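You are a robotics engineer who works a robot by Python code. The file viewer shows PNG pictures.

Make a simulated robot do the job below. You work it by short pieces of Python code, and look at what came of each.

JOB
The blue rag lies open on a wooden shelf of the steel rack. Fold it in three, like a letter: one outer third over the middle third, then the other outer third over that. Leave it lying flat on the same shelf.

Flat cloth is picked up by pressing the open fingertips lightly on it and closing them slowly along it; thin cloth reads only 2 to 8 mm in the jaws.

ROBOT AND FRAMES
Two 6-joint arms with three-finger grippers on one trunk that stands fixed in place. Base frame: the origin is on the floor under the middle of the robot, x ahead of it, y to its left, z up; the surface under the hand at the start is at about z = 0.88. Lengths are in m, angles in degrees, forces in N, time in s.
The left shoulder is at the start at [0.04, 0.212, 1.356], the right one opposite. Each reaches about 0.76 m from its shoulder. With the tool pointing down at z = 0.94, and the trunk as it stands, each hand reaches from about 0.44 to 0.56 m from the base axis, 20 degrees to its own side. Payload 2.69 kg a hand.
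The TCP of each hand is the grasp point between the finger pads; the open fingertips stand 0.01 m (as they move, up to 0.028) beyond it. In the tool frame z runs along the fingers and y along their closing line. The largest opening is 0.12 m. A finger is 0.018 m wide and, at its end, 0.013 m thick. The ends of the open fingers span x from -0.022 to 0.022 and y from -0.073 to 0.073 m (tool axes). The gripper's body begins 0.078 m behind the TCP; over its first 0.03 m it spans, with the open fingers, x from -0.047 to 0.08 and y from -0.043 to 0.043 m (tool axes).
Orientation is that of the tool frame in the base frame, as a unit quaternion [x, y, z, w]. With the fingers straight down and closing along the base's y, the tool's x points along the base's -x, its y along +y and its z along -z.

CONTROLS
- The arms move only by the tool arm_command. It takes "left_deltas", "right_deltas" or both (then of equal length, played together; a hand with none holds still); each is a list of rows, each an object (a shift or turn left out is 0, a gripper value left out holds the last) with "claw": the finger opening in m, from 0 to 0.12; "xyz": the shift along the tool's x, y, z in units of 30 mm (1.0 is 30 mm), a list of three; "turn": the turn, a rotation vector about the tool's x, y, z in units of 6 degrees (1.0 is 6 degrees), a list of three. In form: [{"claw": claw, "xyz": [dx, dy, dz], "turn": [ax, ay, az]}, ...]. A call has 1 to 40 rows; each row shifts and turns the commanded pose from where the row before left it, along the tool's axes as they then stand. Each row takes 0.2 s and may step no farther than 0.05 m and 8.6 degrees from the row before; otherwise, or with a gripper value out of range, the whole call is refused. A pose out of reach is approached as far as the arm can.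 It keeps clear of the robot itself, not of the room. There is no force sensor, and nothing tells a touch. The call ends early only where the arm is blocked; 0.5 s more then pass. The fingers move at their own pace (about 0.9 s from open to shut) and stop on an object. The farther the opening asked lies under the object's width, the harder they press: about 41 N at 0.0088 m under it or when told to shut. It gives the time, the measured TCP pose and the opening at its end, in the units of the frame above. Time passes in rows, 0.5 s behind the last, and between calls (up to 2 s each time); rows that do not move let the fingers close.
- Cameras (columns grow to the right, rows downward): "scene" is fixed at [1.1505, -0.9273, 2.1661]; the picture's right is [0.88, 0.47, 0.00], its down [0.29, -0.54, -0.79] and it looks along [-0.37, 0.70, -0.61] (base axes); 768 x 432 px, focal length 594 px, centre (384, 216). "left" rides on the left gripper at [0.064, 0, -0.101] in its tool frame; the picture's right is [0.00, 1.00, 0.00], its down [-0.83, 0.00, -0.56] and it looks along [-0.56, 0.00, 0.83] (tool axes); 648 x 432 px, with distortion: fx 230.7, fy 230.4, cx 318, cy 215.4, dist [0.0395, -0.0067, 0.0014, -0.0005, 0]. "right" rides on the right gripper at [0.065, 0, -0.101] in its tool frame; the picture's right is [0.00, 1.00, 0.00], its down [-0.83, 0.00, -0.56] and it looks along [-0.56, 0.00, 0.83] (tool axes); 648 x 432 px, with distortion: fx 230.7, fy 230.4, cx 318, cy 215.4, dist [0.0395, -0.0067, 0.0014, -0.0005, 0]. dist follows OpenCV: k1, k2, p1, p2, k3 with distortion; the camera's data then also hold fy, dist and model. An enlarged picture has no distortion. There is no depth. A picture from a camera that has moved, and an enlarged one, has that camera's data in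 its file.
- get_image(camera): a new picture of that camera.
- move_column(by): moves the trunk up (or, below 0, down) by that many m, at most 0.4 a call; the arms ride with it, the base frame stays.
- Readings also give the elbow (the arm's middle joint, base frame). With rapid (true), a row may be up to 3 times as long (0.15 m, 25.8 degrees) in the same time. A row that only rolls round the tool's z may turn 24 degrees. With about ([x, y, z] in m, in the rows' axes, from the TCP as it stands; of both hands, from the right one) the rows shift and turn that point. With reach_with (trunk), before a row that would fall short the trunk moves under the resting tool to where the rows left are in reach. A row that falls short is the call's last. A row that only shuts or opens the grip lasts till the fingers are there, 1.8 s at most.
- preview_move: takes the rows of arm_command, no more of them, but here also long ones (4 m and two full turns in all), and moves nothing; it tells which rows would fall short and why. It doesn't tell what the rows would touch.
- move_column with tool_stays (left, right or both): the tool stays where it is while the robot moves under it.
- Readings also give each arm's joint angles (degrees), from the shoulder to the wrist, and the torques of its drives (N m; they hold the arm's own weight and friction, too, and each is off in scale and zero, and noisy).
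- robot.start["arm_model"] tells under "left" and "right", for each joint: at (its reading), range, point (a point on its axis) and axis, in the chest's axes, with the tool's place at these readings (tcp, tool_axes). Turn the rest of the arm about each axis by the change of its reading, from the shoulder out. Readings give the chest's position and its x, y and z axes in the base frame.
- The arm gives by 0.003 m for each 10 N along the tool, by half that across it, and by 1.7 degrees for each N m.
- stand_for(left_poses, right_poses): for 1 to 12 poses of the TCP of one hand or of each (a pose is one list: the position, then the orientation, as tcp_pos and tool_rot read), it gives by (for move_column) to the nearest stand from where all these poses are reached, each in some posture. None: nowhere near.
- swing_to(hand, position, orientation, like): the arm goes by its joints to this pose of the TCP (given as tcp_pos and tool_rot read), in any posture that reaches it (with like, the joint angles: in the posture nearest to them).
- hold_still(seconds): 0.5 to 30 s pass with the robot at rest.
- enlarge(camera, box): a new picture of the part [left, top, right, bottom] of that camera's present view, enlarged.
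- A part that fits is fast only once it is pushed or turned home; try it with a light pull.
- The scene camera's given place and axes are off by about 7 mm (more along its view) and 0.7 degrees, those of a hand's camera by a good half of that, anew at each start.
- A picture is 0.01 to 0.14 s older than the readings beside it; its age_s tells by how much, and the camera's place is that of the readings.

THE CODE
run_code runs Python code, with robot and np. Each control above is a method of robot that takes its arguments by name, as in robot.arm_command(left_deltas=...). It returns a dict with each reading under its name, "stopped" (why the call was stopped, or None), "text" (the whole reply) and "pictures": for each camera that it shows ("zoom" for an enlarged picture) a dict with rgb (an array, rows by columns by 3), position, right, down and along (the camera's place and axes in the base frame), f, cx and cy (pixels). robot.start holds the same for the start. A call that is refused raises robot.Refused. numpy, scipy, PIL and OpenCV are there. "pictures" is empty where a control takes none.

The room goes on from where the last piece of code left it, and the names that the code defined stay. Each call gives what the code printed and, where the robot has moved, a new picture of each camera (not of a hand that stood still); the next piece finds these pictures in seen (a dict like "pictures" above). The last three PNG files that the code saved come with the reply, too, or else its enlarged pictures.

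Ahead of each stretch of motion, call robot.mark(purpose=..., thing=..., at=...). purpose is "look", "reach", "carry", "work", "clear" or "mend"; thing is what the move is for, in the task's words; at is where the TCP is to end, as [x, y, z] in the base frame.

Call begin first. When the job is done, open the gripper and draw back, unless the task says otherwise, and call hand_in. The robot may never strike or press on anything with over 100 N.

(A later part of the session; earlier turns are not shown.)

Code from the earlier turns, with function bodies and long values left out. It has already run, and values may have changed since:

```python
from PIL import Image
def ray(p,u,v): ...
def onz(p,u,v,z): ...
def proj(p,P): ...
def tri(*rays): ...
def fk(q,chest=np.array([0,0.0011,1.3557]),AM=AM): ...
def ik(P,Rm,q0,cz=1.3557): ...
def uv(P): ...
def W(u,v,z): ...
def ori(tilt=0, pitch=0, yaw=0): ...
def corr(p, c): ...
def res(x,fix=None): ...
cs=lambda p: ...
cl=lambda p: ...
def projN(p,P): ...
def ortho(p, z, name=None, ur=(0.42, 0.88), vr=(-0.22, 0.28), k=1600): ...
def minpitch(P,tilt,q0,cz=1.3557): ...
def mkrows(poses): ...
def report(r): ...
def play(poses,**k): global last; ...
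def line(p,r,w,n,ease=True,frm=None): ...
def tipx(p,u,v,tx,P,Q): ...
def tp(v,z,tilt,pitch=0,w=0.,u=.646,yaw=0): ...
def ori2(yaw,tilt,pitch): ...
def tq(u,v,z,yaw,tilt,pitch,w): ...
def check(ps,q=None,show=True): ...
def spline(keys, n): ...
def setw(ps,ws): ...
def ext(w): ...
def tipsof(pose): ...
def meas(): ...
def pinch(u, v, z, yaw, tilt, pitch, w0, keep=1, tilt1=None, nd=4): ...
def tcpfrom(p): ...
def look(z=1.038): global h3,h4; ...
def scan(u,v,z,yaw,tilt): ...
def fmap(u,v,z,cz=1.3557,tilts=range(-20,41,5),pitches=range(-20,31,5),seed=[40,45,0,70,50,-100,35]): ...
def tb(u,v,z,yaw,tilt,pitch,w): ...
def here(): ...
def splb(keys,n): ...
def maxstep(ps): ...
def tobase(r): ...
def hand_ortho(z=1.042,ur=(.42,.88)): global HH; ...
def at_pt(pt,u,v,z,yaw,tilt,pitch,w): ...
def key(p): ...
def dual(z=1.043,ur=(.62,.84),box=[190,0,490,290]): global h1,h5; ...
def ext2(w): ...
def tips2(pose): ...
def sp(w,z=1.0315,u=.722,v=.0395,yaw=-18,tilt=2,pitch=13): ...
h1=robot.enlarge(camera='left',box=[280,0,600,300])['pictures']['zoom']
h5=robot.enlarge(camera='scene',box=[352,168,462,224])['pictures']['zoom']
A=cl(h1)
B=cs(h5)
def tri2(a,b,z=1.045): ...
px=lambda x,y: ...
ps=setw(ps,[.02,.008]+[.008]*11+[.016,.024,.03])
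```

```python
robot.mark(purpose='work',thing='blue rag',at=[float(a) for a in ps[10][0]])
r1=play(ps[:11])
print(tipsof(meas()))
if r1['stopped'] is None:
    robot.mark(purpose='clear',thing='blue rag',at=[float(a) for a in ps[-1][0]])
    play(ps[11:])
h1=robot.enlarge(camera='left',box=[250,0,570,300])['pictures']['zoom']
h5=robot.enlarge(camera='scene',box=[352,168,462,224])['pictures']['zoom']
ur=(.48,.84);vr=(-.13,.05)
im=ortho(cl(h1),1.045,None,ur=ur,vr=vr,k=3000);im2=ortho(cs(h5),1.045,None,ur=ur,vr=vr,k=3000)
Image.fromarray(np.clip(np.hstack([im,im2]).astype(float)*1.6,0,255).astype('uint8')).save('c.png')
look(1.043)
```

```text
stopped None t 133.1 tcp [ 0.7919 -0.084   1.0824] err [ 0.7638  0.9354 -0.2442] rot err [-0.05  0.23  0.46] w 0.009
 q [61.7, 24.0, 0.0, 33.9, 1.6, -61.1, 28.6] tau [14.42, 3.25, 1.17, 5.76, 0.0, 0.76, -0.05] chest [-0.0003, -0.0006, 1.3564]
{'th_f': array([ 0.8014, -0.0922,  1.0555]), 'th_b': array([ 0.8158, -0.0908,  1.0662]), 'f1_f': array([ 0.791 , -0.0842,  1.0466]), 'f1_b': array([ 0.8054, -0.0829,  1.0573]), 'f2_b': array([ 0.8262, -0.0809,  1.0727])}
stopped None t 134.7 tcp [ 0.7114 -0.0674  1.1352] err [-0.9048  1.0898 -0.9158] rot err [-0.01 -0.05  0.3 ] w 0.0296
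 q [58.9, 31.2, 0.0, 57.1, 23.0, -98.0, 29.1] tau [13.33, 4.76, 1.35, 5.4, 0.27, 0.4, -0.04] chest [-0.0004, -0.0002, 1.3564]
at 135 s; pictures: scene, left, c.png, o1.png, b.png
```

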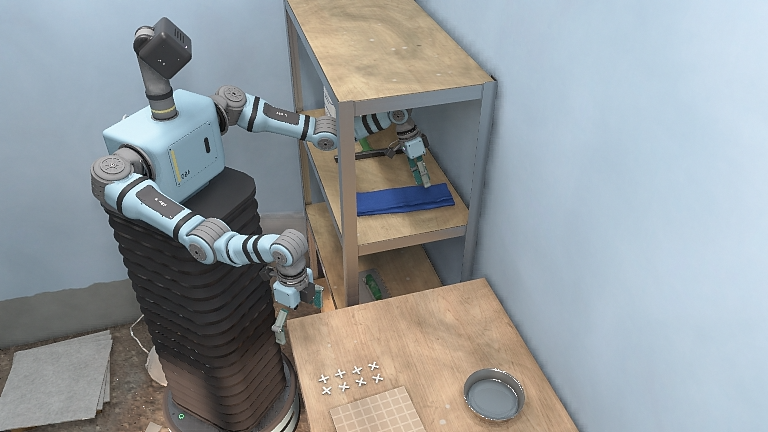

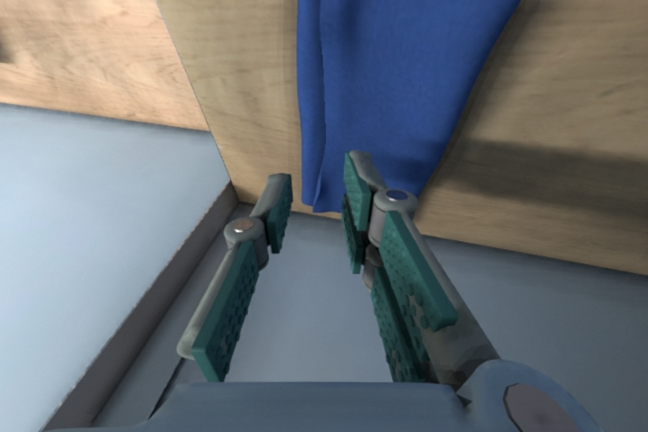

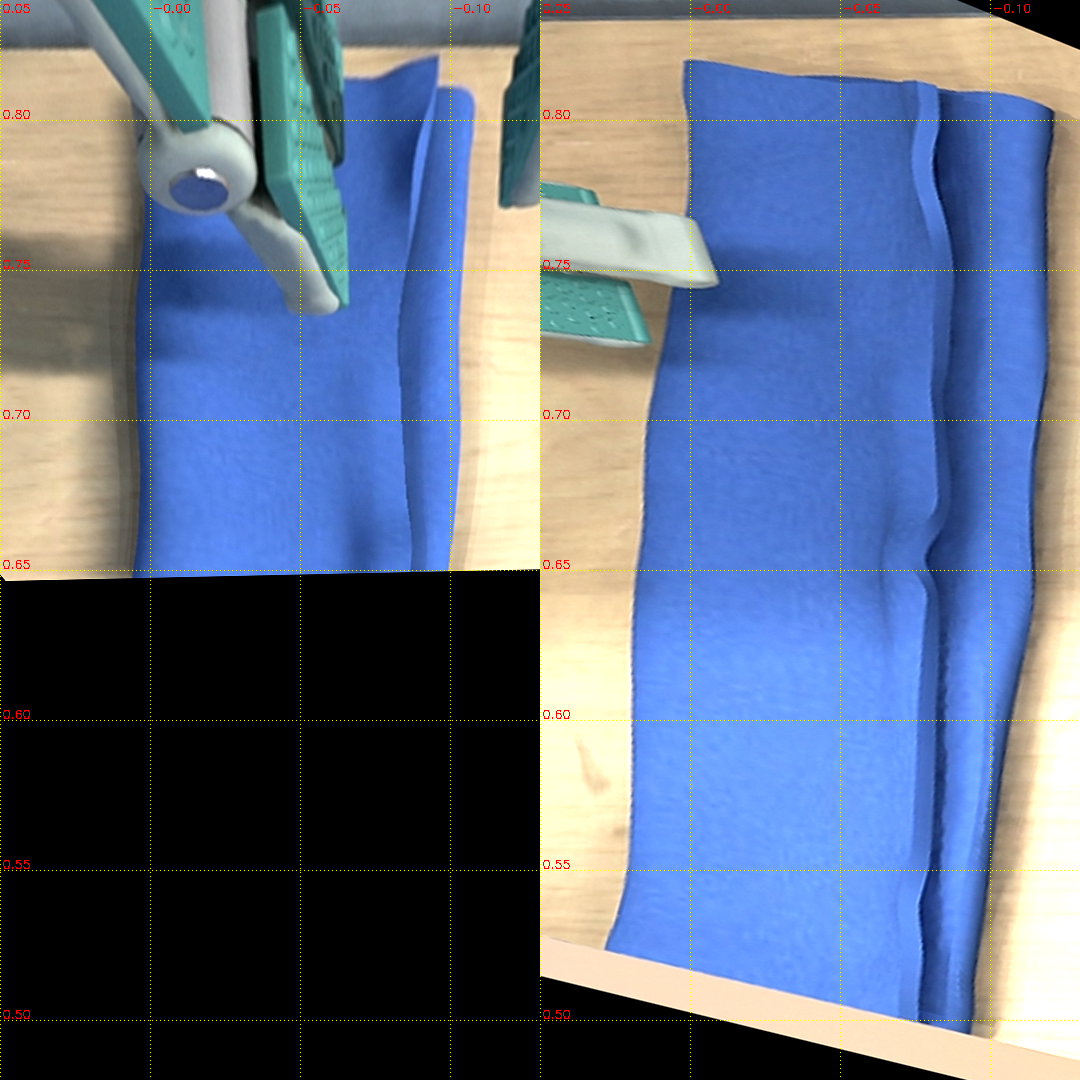

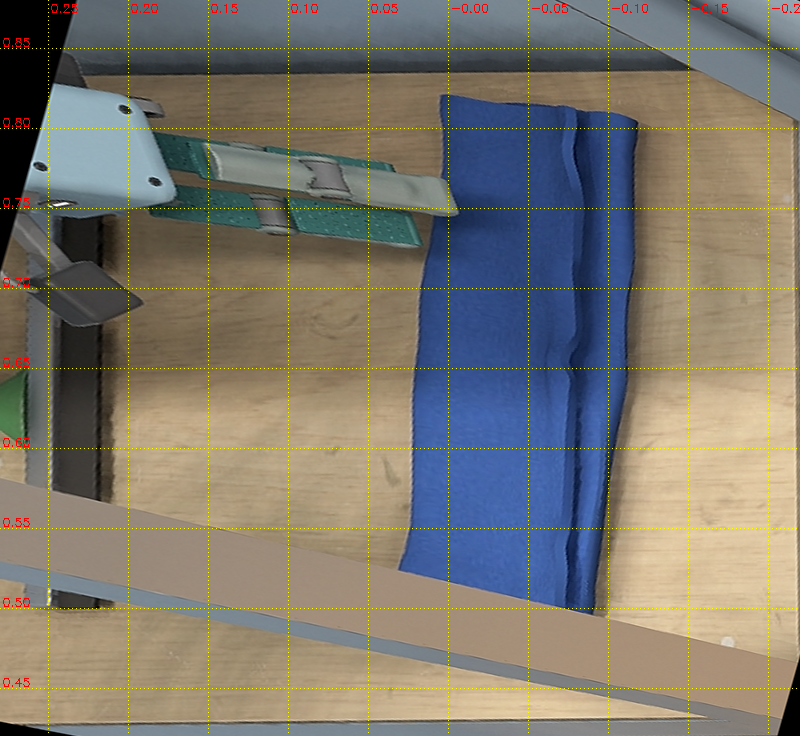

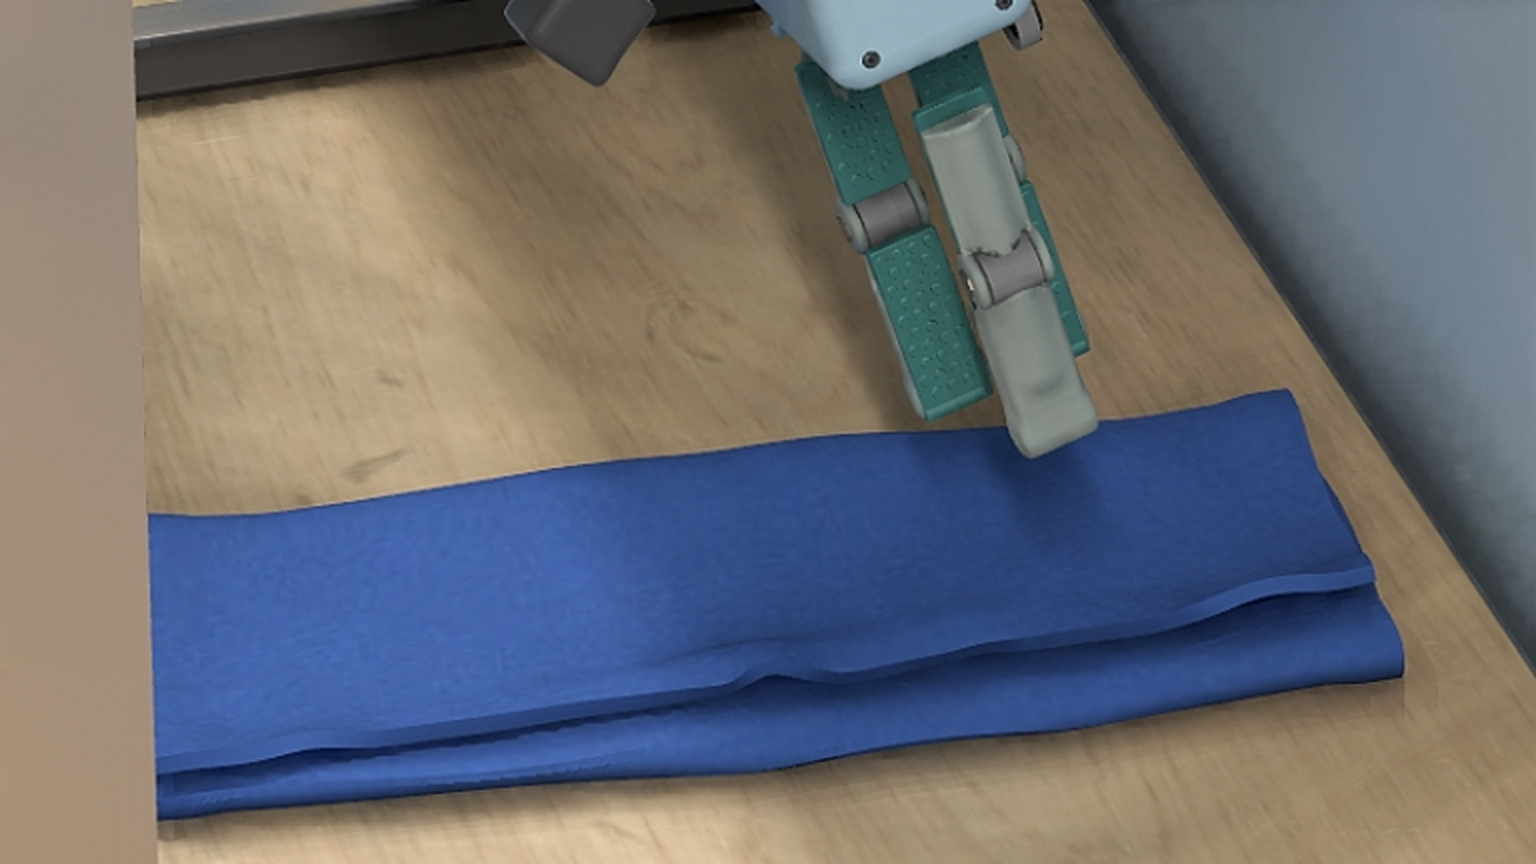

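```python
A=cl(h1);B=cs(h5)
print('back corner top',tri2(px(437,56),px(918,81)))
for tgt in [(.53,-.02,1.14,0,32,5),(.50,-.02,1.14,0,38,5),(.50,-.03,1.15,0,40,10),(.52,.0,1.15,0,35,10),(.55,-.03,1.14,0,30,5)]:
    ps=splb([here(),(*tgt,.08)],[8])
    print(tgt,maxstep(ps),robot.preview_move(left_deltas=mkrows(ps))['text'][:200])
    check(ps[-1:],q=check(ps[:-1],show=False))
```

```text
back corner top (array([ 0.8058, -0.0918,  1.0578]), [0.0001, 0.0001])
(0.53, -0.02, 1.14, 0, 32, 5) (np.float64(0.024700276695040182), np.float64(2.6368318180033317)) left hand would fall short: row 8 (row 8: the arm can't take that pose from this posture; short by 0.013 m and 1.0 degrees; the last pose is in reach with the trunk moved by -0.1 m; with reach_with th
[ 0.53 -0.02  1.14] [ -1.  90.   0. 115.  97. -59.  68.] 0.74 el [0.402 0.315 1.355] wr [0.514 0.102 1.353]
(0.5, -0.02, 1.14, 0, 38, 5) (np.float64(0.02832342435201774), np.float64(3.3000292507930293)) left hand would fall short: row 7, 8 (row 7: the arm can't take that pose from this posture; short by 0.019 m and 2.0 degrees; the last pose is in reach with the trunk moved by -0.2 m; with reach_with
[ 0.5  -0.02  1.14] [ -2.  90.   0. 119.  97. -56.  71.] 3.11 el [0.402 0.315 1.355] wr [0.498 0.095 1.347]
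(0.5, -0.03, 1.15, 0, 40, 10) (np.float64(0.02845434209434305), np.float64(3.335393409503917)) left hand would fall short: row 7, 8 (row 7: the arm can't take that pose from this posture; short by 0.025 m and 3.0 degrees; the last pose is in reach with the trunk moved by -0.2 m; with reach_with
[ 0.5  -0.03  1.15] [ -1.  90.   0. 126.  86. -55.  85.] 3.37 el [0.402 0.315 1.355] wr [0.47  0.084 1.352]
(0.52, 0.0, 1.15, 0, 35, 10) (np.float64(0.027247382560074373), np.float64(2.730023191301694)) left hand would fall short: row 7, 8 (row 7: the arm can't take that pose from this posture; short by 0.025 m and 3.0 degrees; the last pose is in reach with the trunk moved by -0.2 m; with reach_with
[ 0.52 -0.    1.15] [  2.  90.   0. 119.  92. -63.  76.] 3.66 el [0.402 0.315 1.357] wr [0.498 0.095 1.367]
(0.55, -0.03, 1.14, 0, 30, 5) (np.float64(0.0219380246441602), np.float64(2.4270214315781287)) every row is in reach
[ 0.55 -0.03  1.14] [ 16.  71.   0. 110.  85. -83.  67.] 0.0 el [0.409 0.285 1.27 ] wr [0.528 0.094 1.354]
at 135 s; pictures: scene
```

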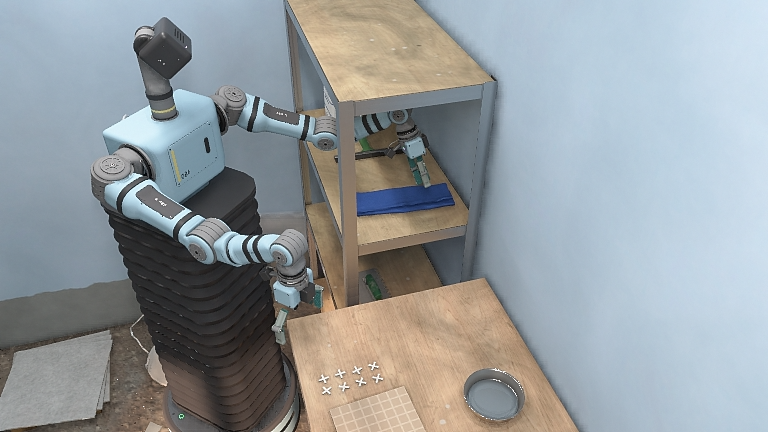

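```python
for tgt in [(.575,-.06,1.125,0,25,0),(.57,-.07,1.125,0,28,2),(.575,-.075,1.135,0,28,2),(.58,-.08,1.14,0,28,0),(.565,-.085,1.13,0,30,3),(.59,-.08,1.14,0,26,0)]:
    ps=splb([here(),(*tgt,.07)],[6])
    print(tgt,maxstep(ps),robot.preview_move(left_deltas=mkrows(ps))['text'][:120])
    check(ps[-1:],q=check(ps[:-1],show=False))
    p,r,w=ps[-1];print('  cam',uv(p+r@np.array([.064,0,-.101])).round(3),'th',tipsof(ps[-1])['th_f'])
```

```text
(0.575, -0.06, 1.125, 0, 25, 0) (np.float64(0.023305299800759644), np.float64(3.2359875560368057)) every row is in reach
[ 0.575 -0.06   1.125] [  37.   46.    0.   94.   66. -110.   57.] 0.0 el [0.429 0.176 1.212] wr [0.575 0.045 1.35 ]
  cam [ 0.511 -0.005  1.242] th [ 0.566  -0.0899  1.1437]
(0.57, -0.07, 1.125, 0, 28, 2) (np.float64(0.024108407520879012), np.float64(3.2997176234326524)) every row is in reach
[ 0.57  -0.07   1.125] [  34.   48.    0.   98.   68. -104.   60.] 0.0 el [0.423 0.188 1.207] wr [0.561 0.046 1.344]
  cam [ 0.502 -0.011  1.237] th [ 0.5609 -0.099   1.1449]
(0.575, -0.075, 1.135, 0, 28, 2) (np.float64(0.023464329256884436), np.float64(3.2997176234326524)) every row is in reach
[ 0.575 -0.075  1.135] [  37.   46.    0.   96.   67. -107.   59.] 0.0 el [0.428 0.176 1.21 ] wr [0.566 0.041 1.354]
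  cam [ 0.507 -0.016  1.247] th [ 0.5659 -0.104   1.1549]
(0.58, -0.08, 1.14, 0, 28, 0) (np.float64(0.022640796623101398), np.float64(3.543243245070272)) every row is in reach
[ 0.58 -0.08  1.14] [  41.   44.    0.   92.   65. -110.   57.] 0.0 el [0.433 0.16  1.214] wr [0.58  0.037 1.359]
  cam [ 0.516 -0.019  1.254] th [ 0.571  -0.1089  1.1602]
(0.565, -0.085, 1.13, 0, 30, 3) (np.float64(0.025026813523364642), np.float64(3.4357980293935166)) every row is in reach
[ 0.565 -0.085  1.13 ] [  33.   46.    0.  101.   67. -103.   62.] 0.0 el [0.422 0.183 1.203] wr [0.552 0.039 1.345]
  cam [ 0.494 -0.022  1.239] th [ 0.5558 -0.1134  1.1508]
(0.59, -0.08, 1.14, 0, 26, 0) (np.float64(0.02102808019653136), np.float64(3.3332250170723396)) every row is in reach
[ 0.59 -0.08  1.14] [  44.   42.    0.   88.   61. -113.   54.] 0.0 el [0.437 0.144 1.218] wr [0.59  0.029 1.363]
  cam [ 0.526 -0.023  1.256] th [ 0.581  -0.1096  1.1592]
at 135 s; pictures: scene
```

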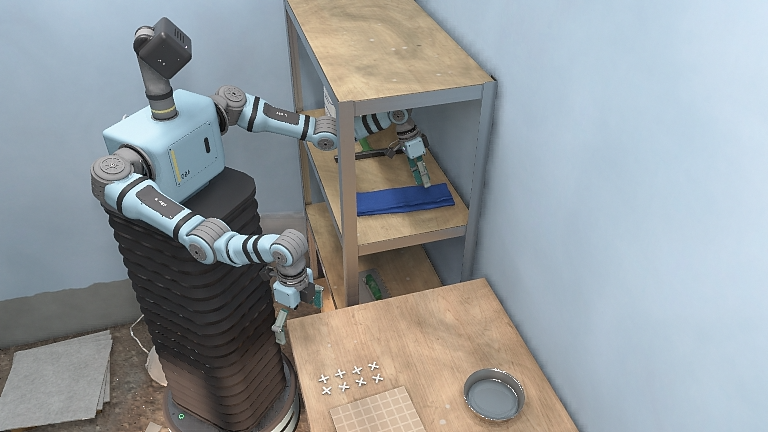

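```python
ps=splb([here(),(.572,-.075,1.14,0,29,0,.07)],[6])
ps=setw(ps,[.05,.07])
t=robot.preview_move(left_deltas=mkrows(ps))['text'];print(t[:200])
check(ps)
if t.startswith('every'):
    robot.mark(purpose='clear',thing='blue rag',at=[float(a) for a in ps[-1][0]])
    play(ps)
h1=robot.enlarge(camera='left',box=[200,0,520,300])['pictures']['zoom']
h5=robot.enlarge(camera='scene',box=[352,168,462,224])['pictures']['zoom']
ur=(.47,.84);vr=(-.13,.05)
im=ortho(cl(h1),1.045,None,ur=ur,vr=vr,k=3000);im2=ortho(cs(h5),1.045,None,ur=ur,vr=vr,k=3000)
Image.fromarray(np.clip(np.hstack([im,im2]).astype(float)*1.5,0,255).astype('uint8')).save('c.png')
look(1.043)
```

```text
every row is in reach
[ 0.695 -0.075  1.115] [  55.   33.    0.   65.   30. -103.   33.] 0.0 el [0.445 0.087 1.239] wr [ 0.638 -0.006  1.347]
[ 0.671 -0.075  1.12 ] [  52.   35.    0.   72.   37. -107.   38.] 0.0 el [0.442 0.103 1.229] wr [0.625 0.004 1.351]
[ 0.646 -0.075  1.125] [  48.   38.    0.   79.   45. -109.   43.] 0.0 el [0.439 0.12  1.222] wr [0.611 0.015 1.354]
[ 0.621 -0.075  1.13 ] [  45.   40.    0.   84.   53. -110.   49.] 0.0 el [0.437 0.137 1.217] wr [0.598 0.026 1.356]
[ 0.597 -0.075  1.135] [  41.   43.    0.   90.   61. -109.   54.] 0.0 el [0.434 0.156 1.215] wr [0.585 0.036 1.357]
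[ 0.572 -0.075  1.14 ] [  38.   47.    0.   95.   69. -107.   59.] 0.0 el [0.43  0.176 1.214] wr [0.572 0.045 1.357]
stopped None t 136.3 tcp [ 0.5705 -0.0591  1.1648] err [-1.5189  2.276   0.3106] rot err [-0.26 -0.53  0.15] w 0.0695
 q [37.4, 47.3, 0.0, 95.7, 69.2, -107.2, 59.1] tau [9.83, 6.93, 1.37, 3.57, 0.42, 0.4, -0.01] chest [-0.0001, 0.0003, 1.3572]
at 136 s; pictures: scene, left, c.png, o1.png, b.png
```

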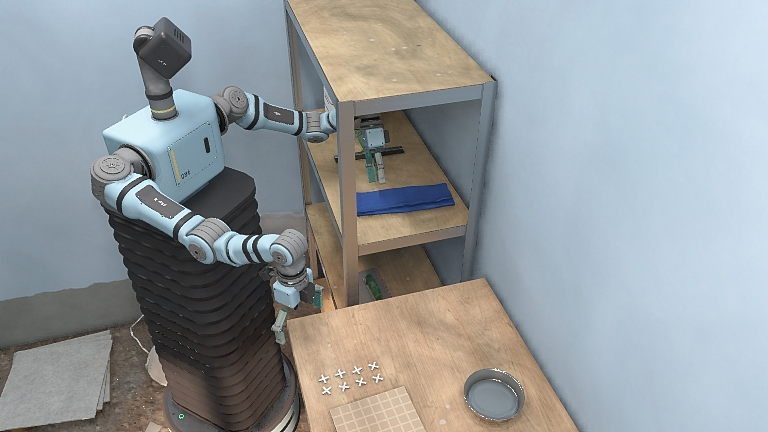

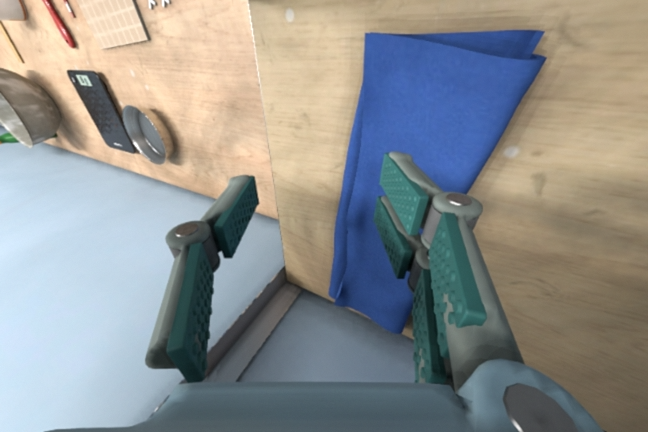

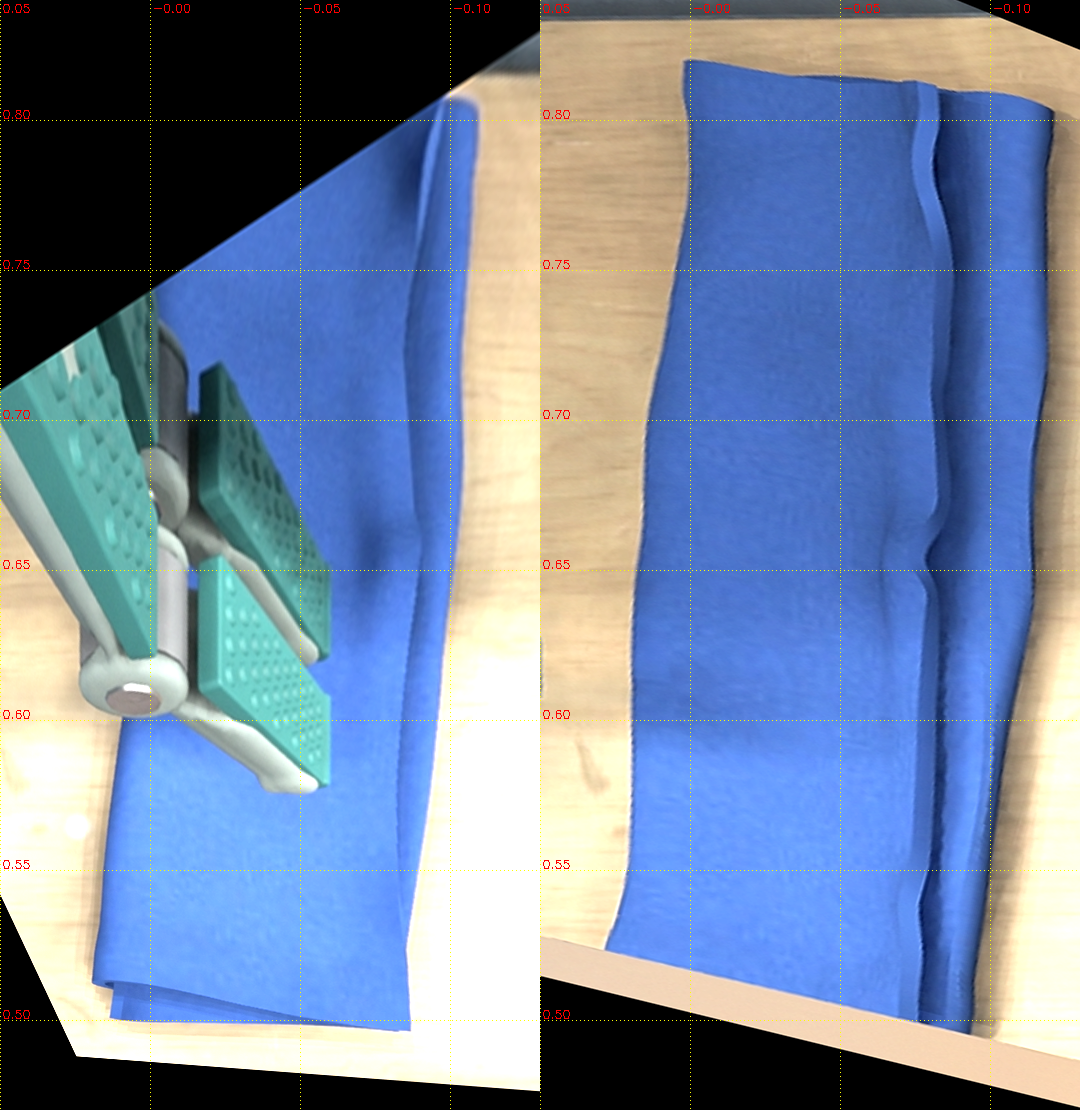

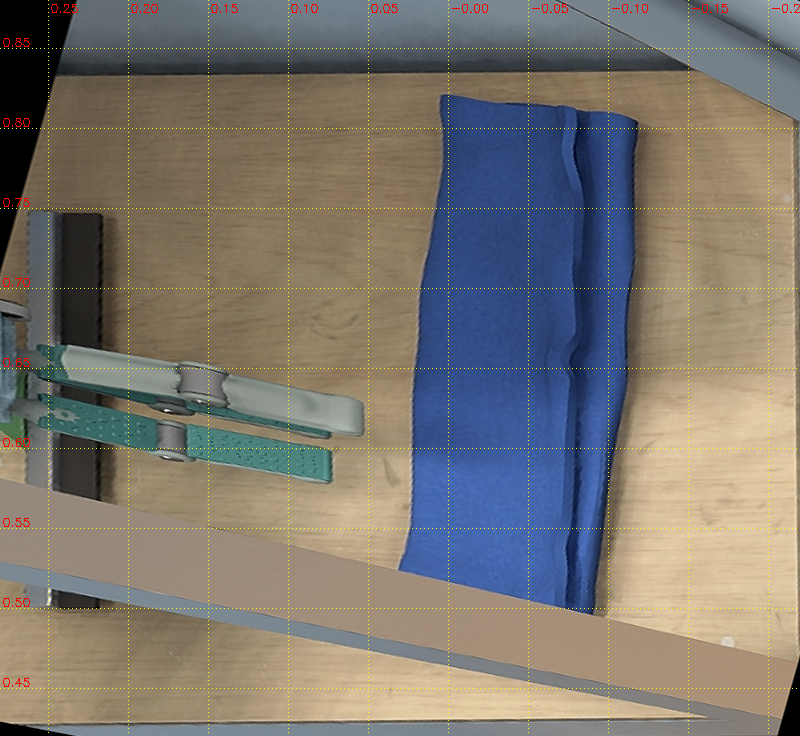

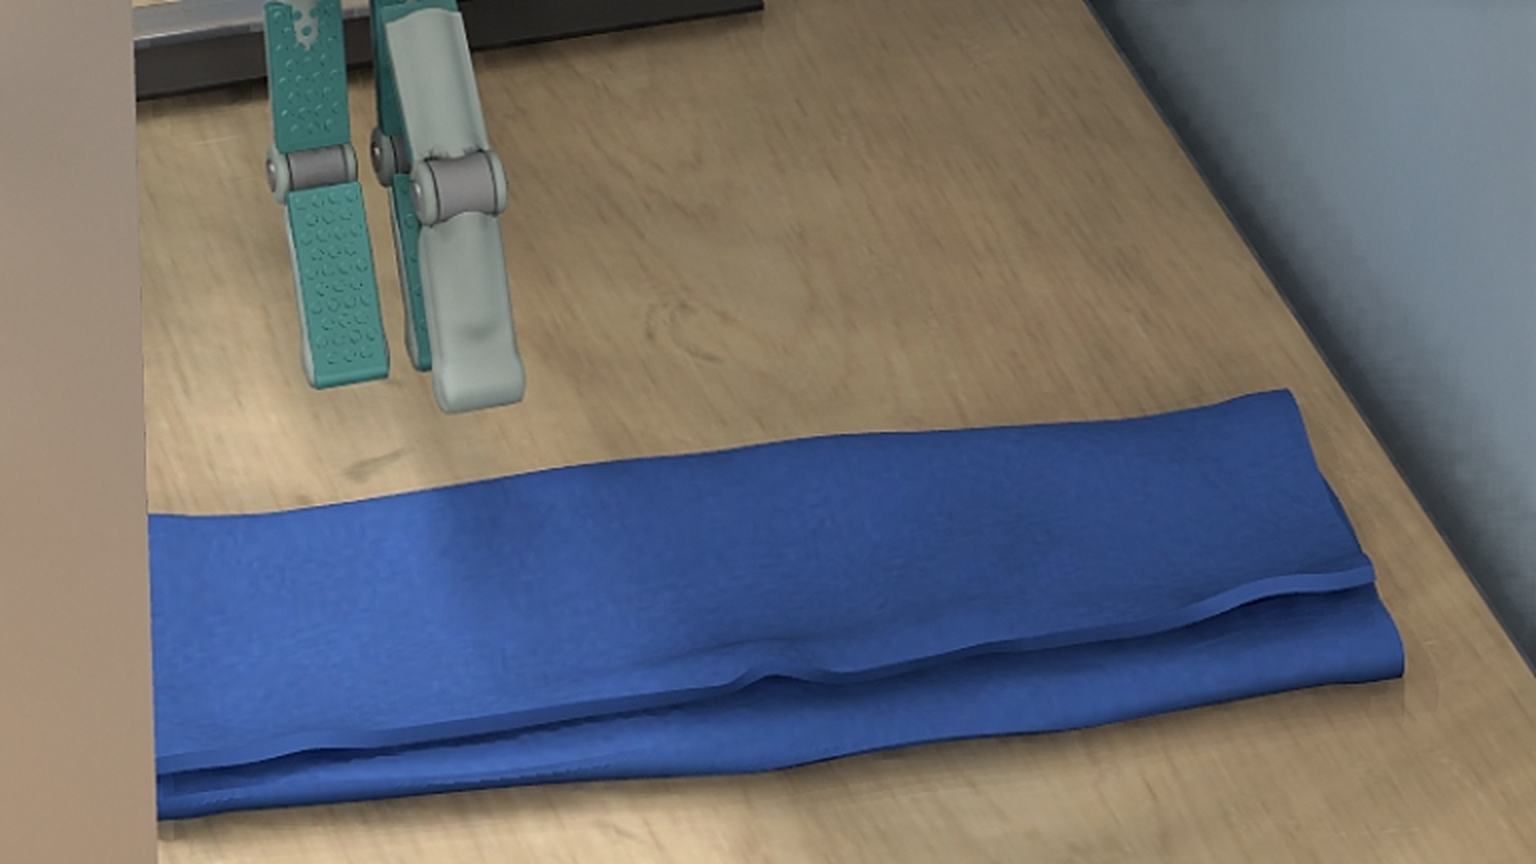

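```python
z1=robot.enlarge(camera='left',box=[350,10,560,150])['pictures']['zoom']
Image.fromarray(np.clip(z1['rgb'].astype(float)*1.3,0,255).astype('uint8')).resize((1296,864),Image.LANCZOS).save('a.png')
now=robot.get_image(camera='scene')['pictures']['scene']['rgb']
st=robot.start['pictures']['scene']['rgb']
a=np.hstack([st[60:420,270:560],now[60:420,270:560]])
Image.fromarray(a).resize((a.shape[1]*5//2,a.shape[0]*5//2),Image.LANCZOS).save('b.png')
A=cl(h1);B=cs(h5)
ca=uv(np.array(A['position']));cb=uv(np.array(B['position']));print(ca)
for uu,vh,vs in [(.525,.017,.027),(.55,.0155,.021),(.60,.0095,.019)]:
    sa=(vh-ca[1])/(1.045-ca[2]);sb=(vs-cb[1])/(1.045-cb[2])
    dz=(vs-vh)/(sa-sb);print(uu,round(vh+sa*dz,4),round(1.045+dz,4))
```

```text
[ 0.5097 -0.0141  1.2451]
0.525 0.0157 1.0535
0.55 0.0148 1.0496
0.6 0.0086 1.0528
at 136 s; pictures: a.png, b.png
```

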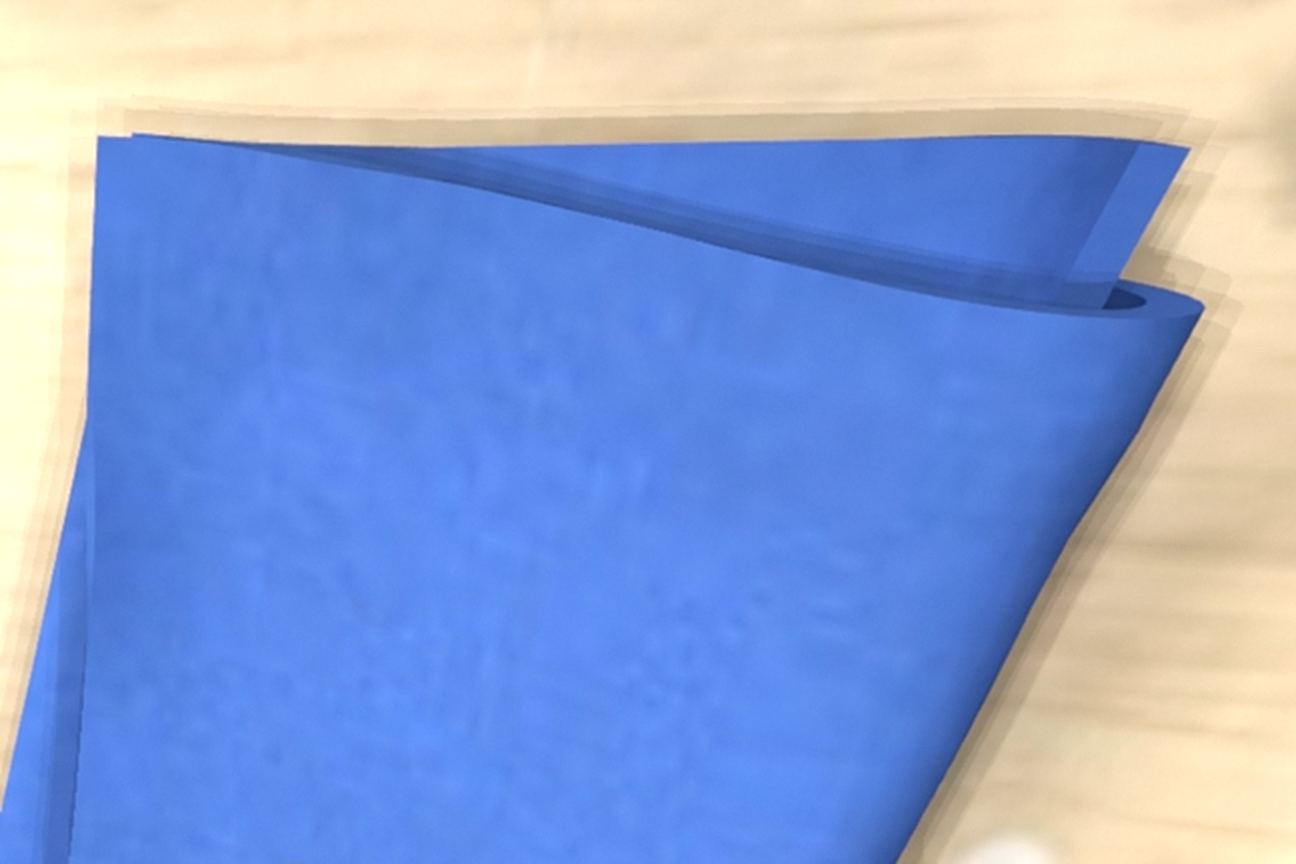

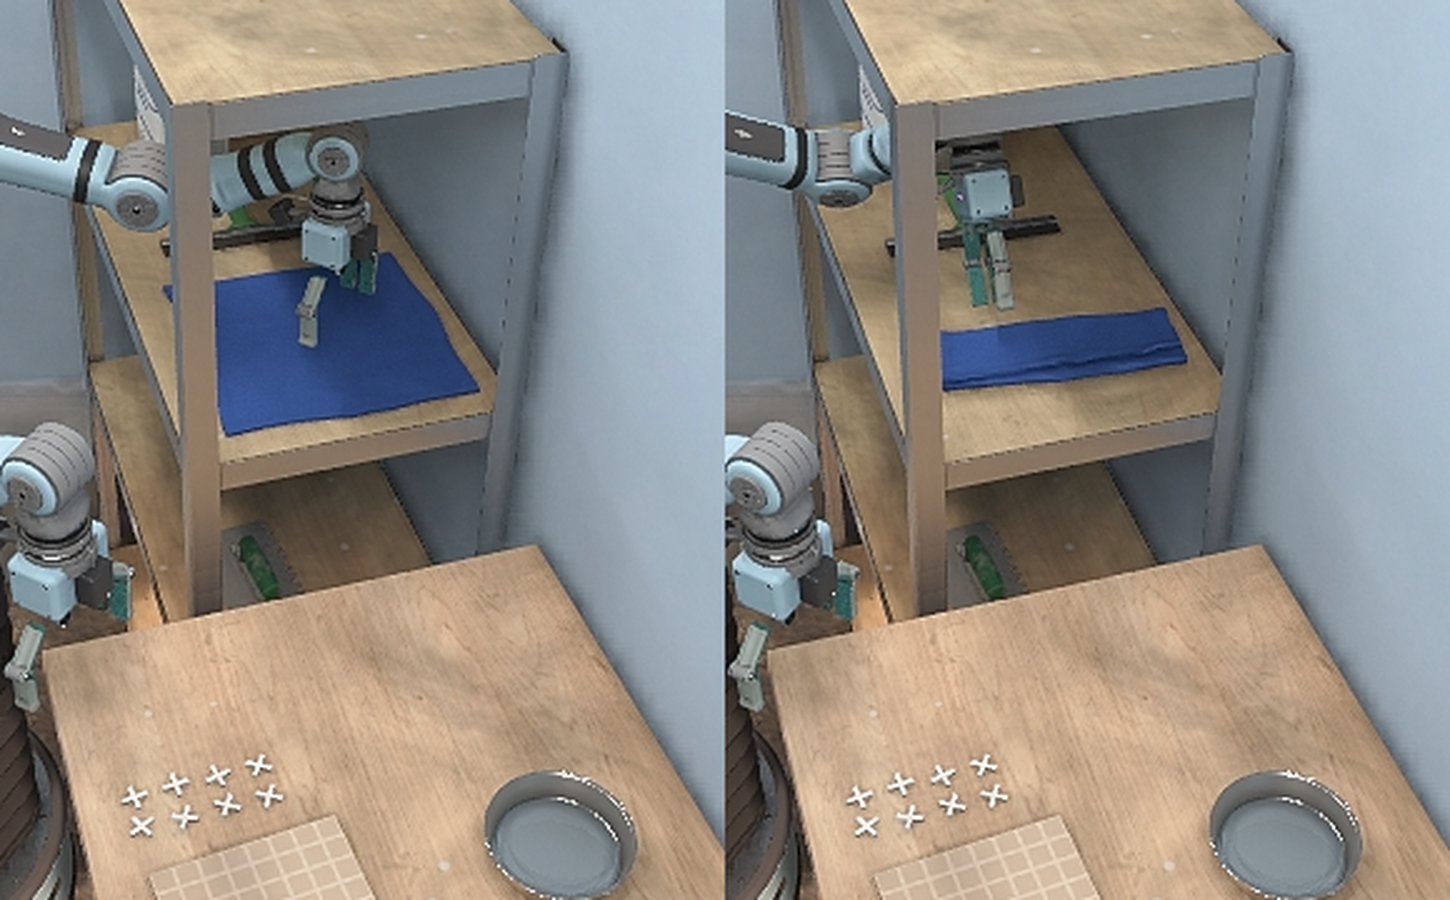

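Request:
hand_in()

```text
Handed in.
```

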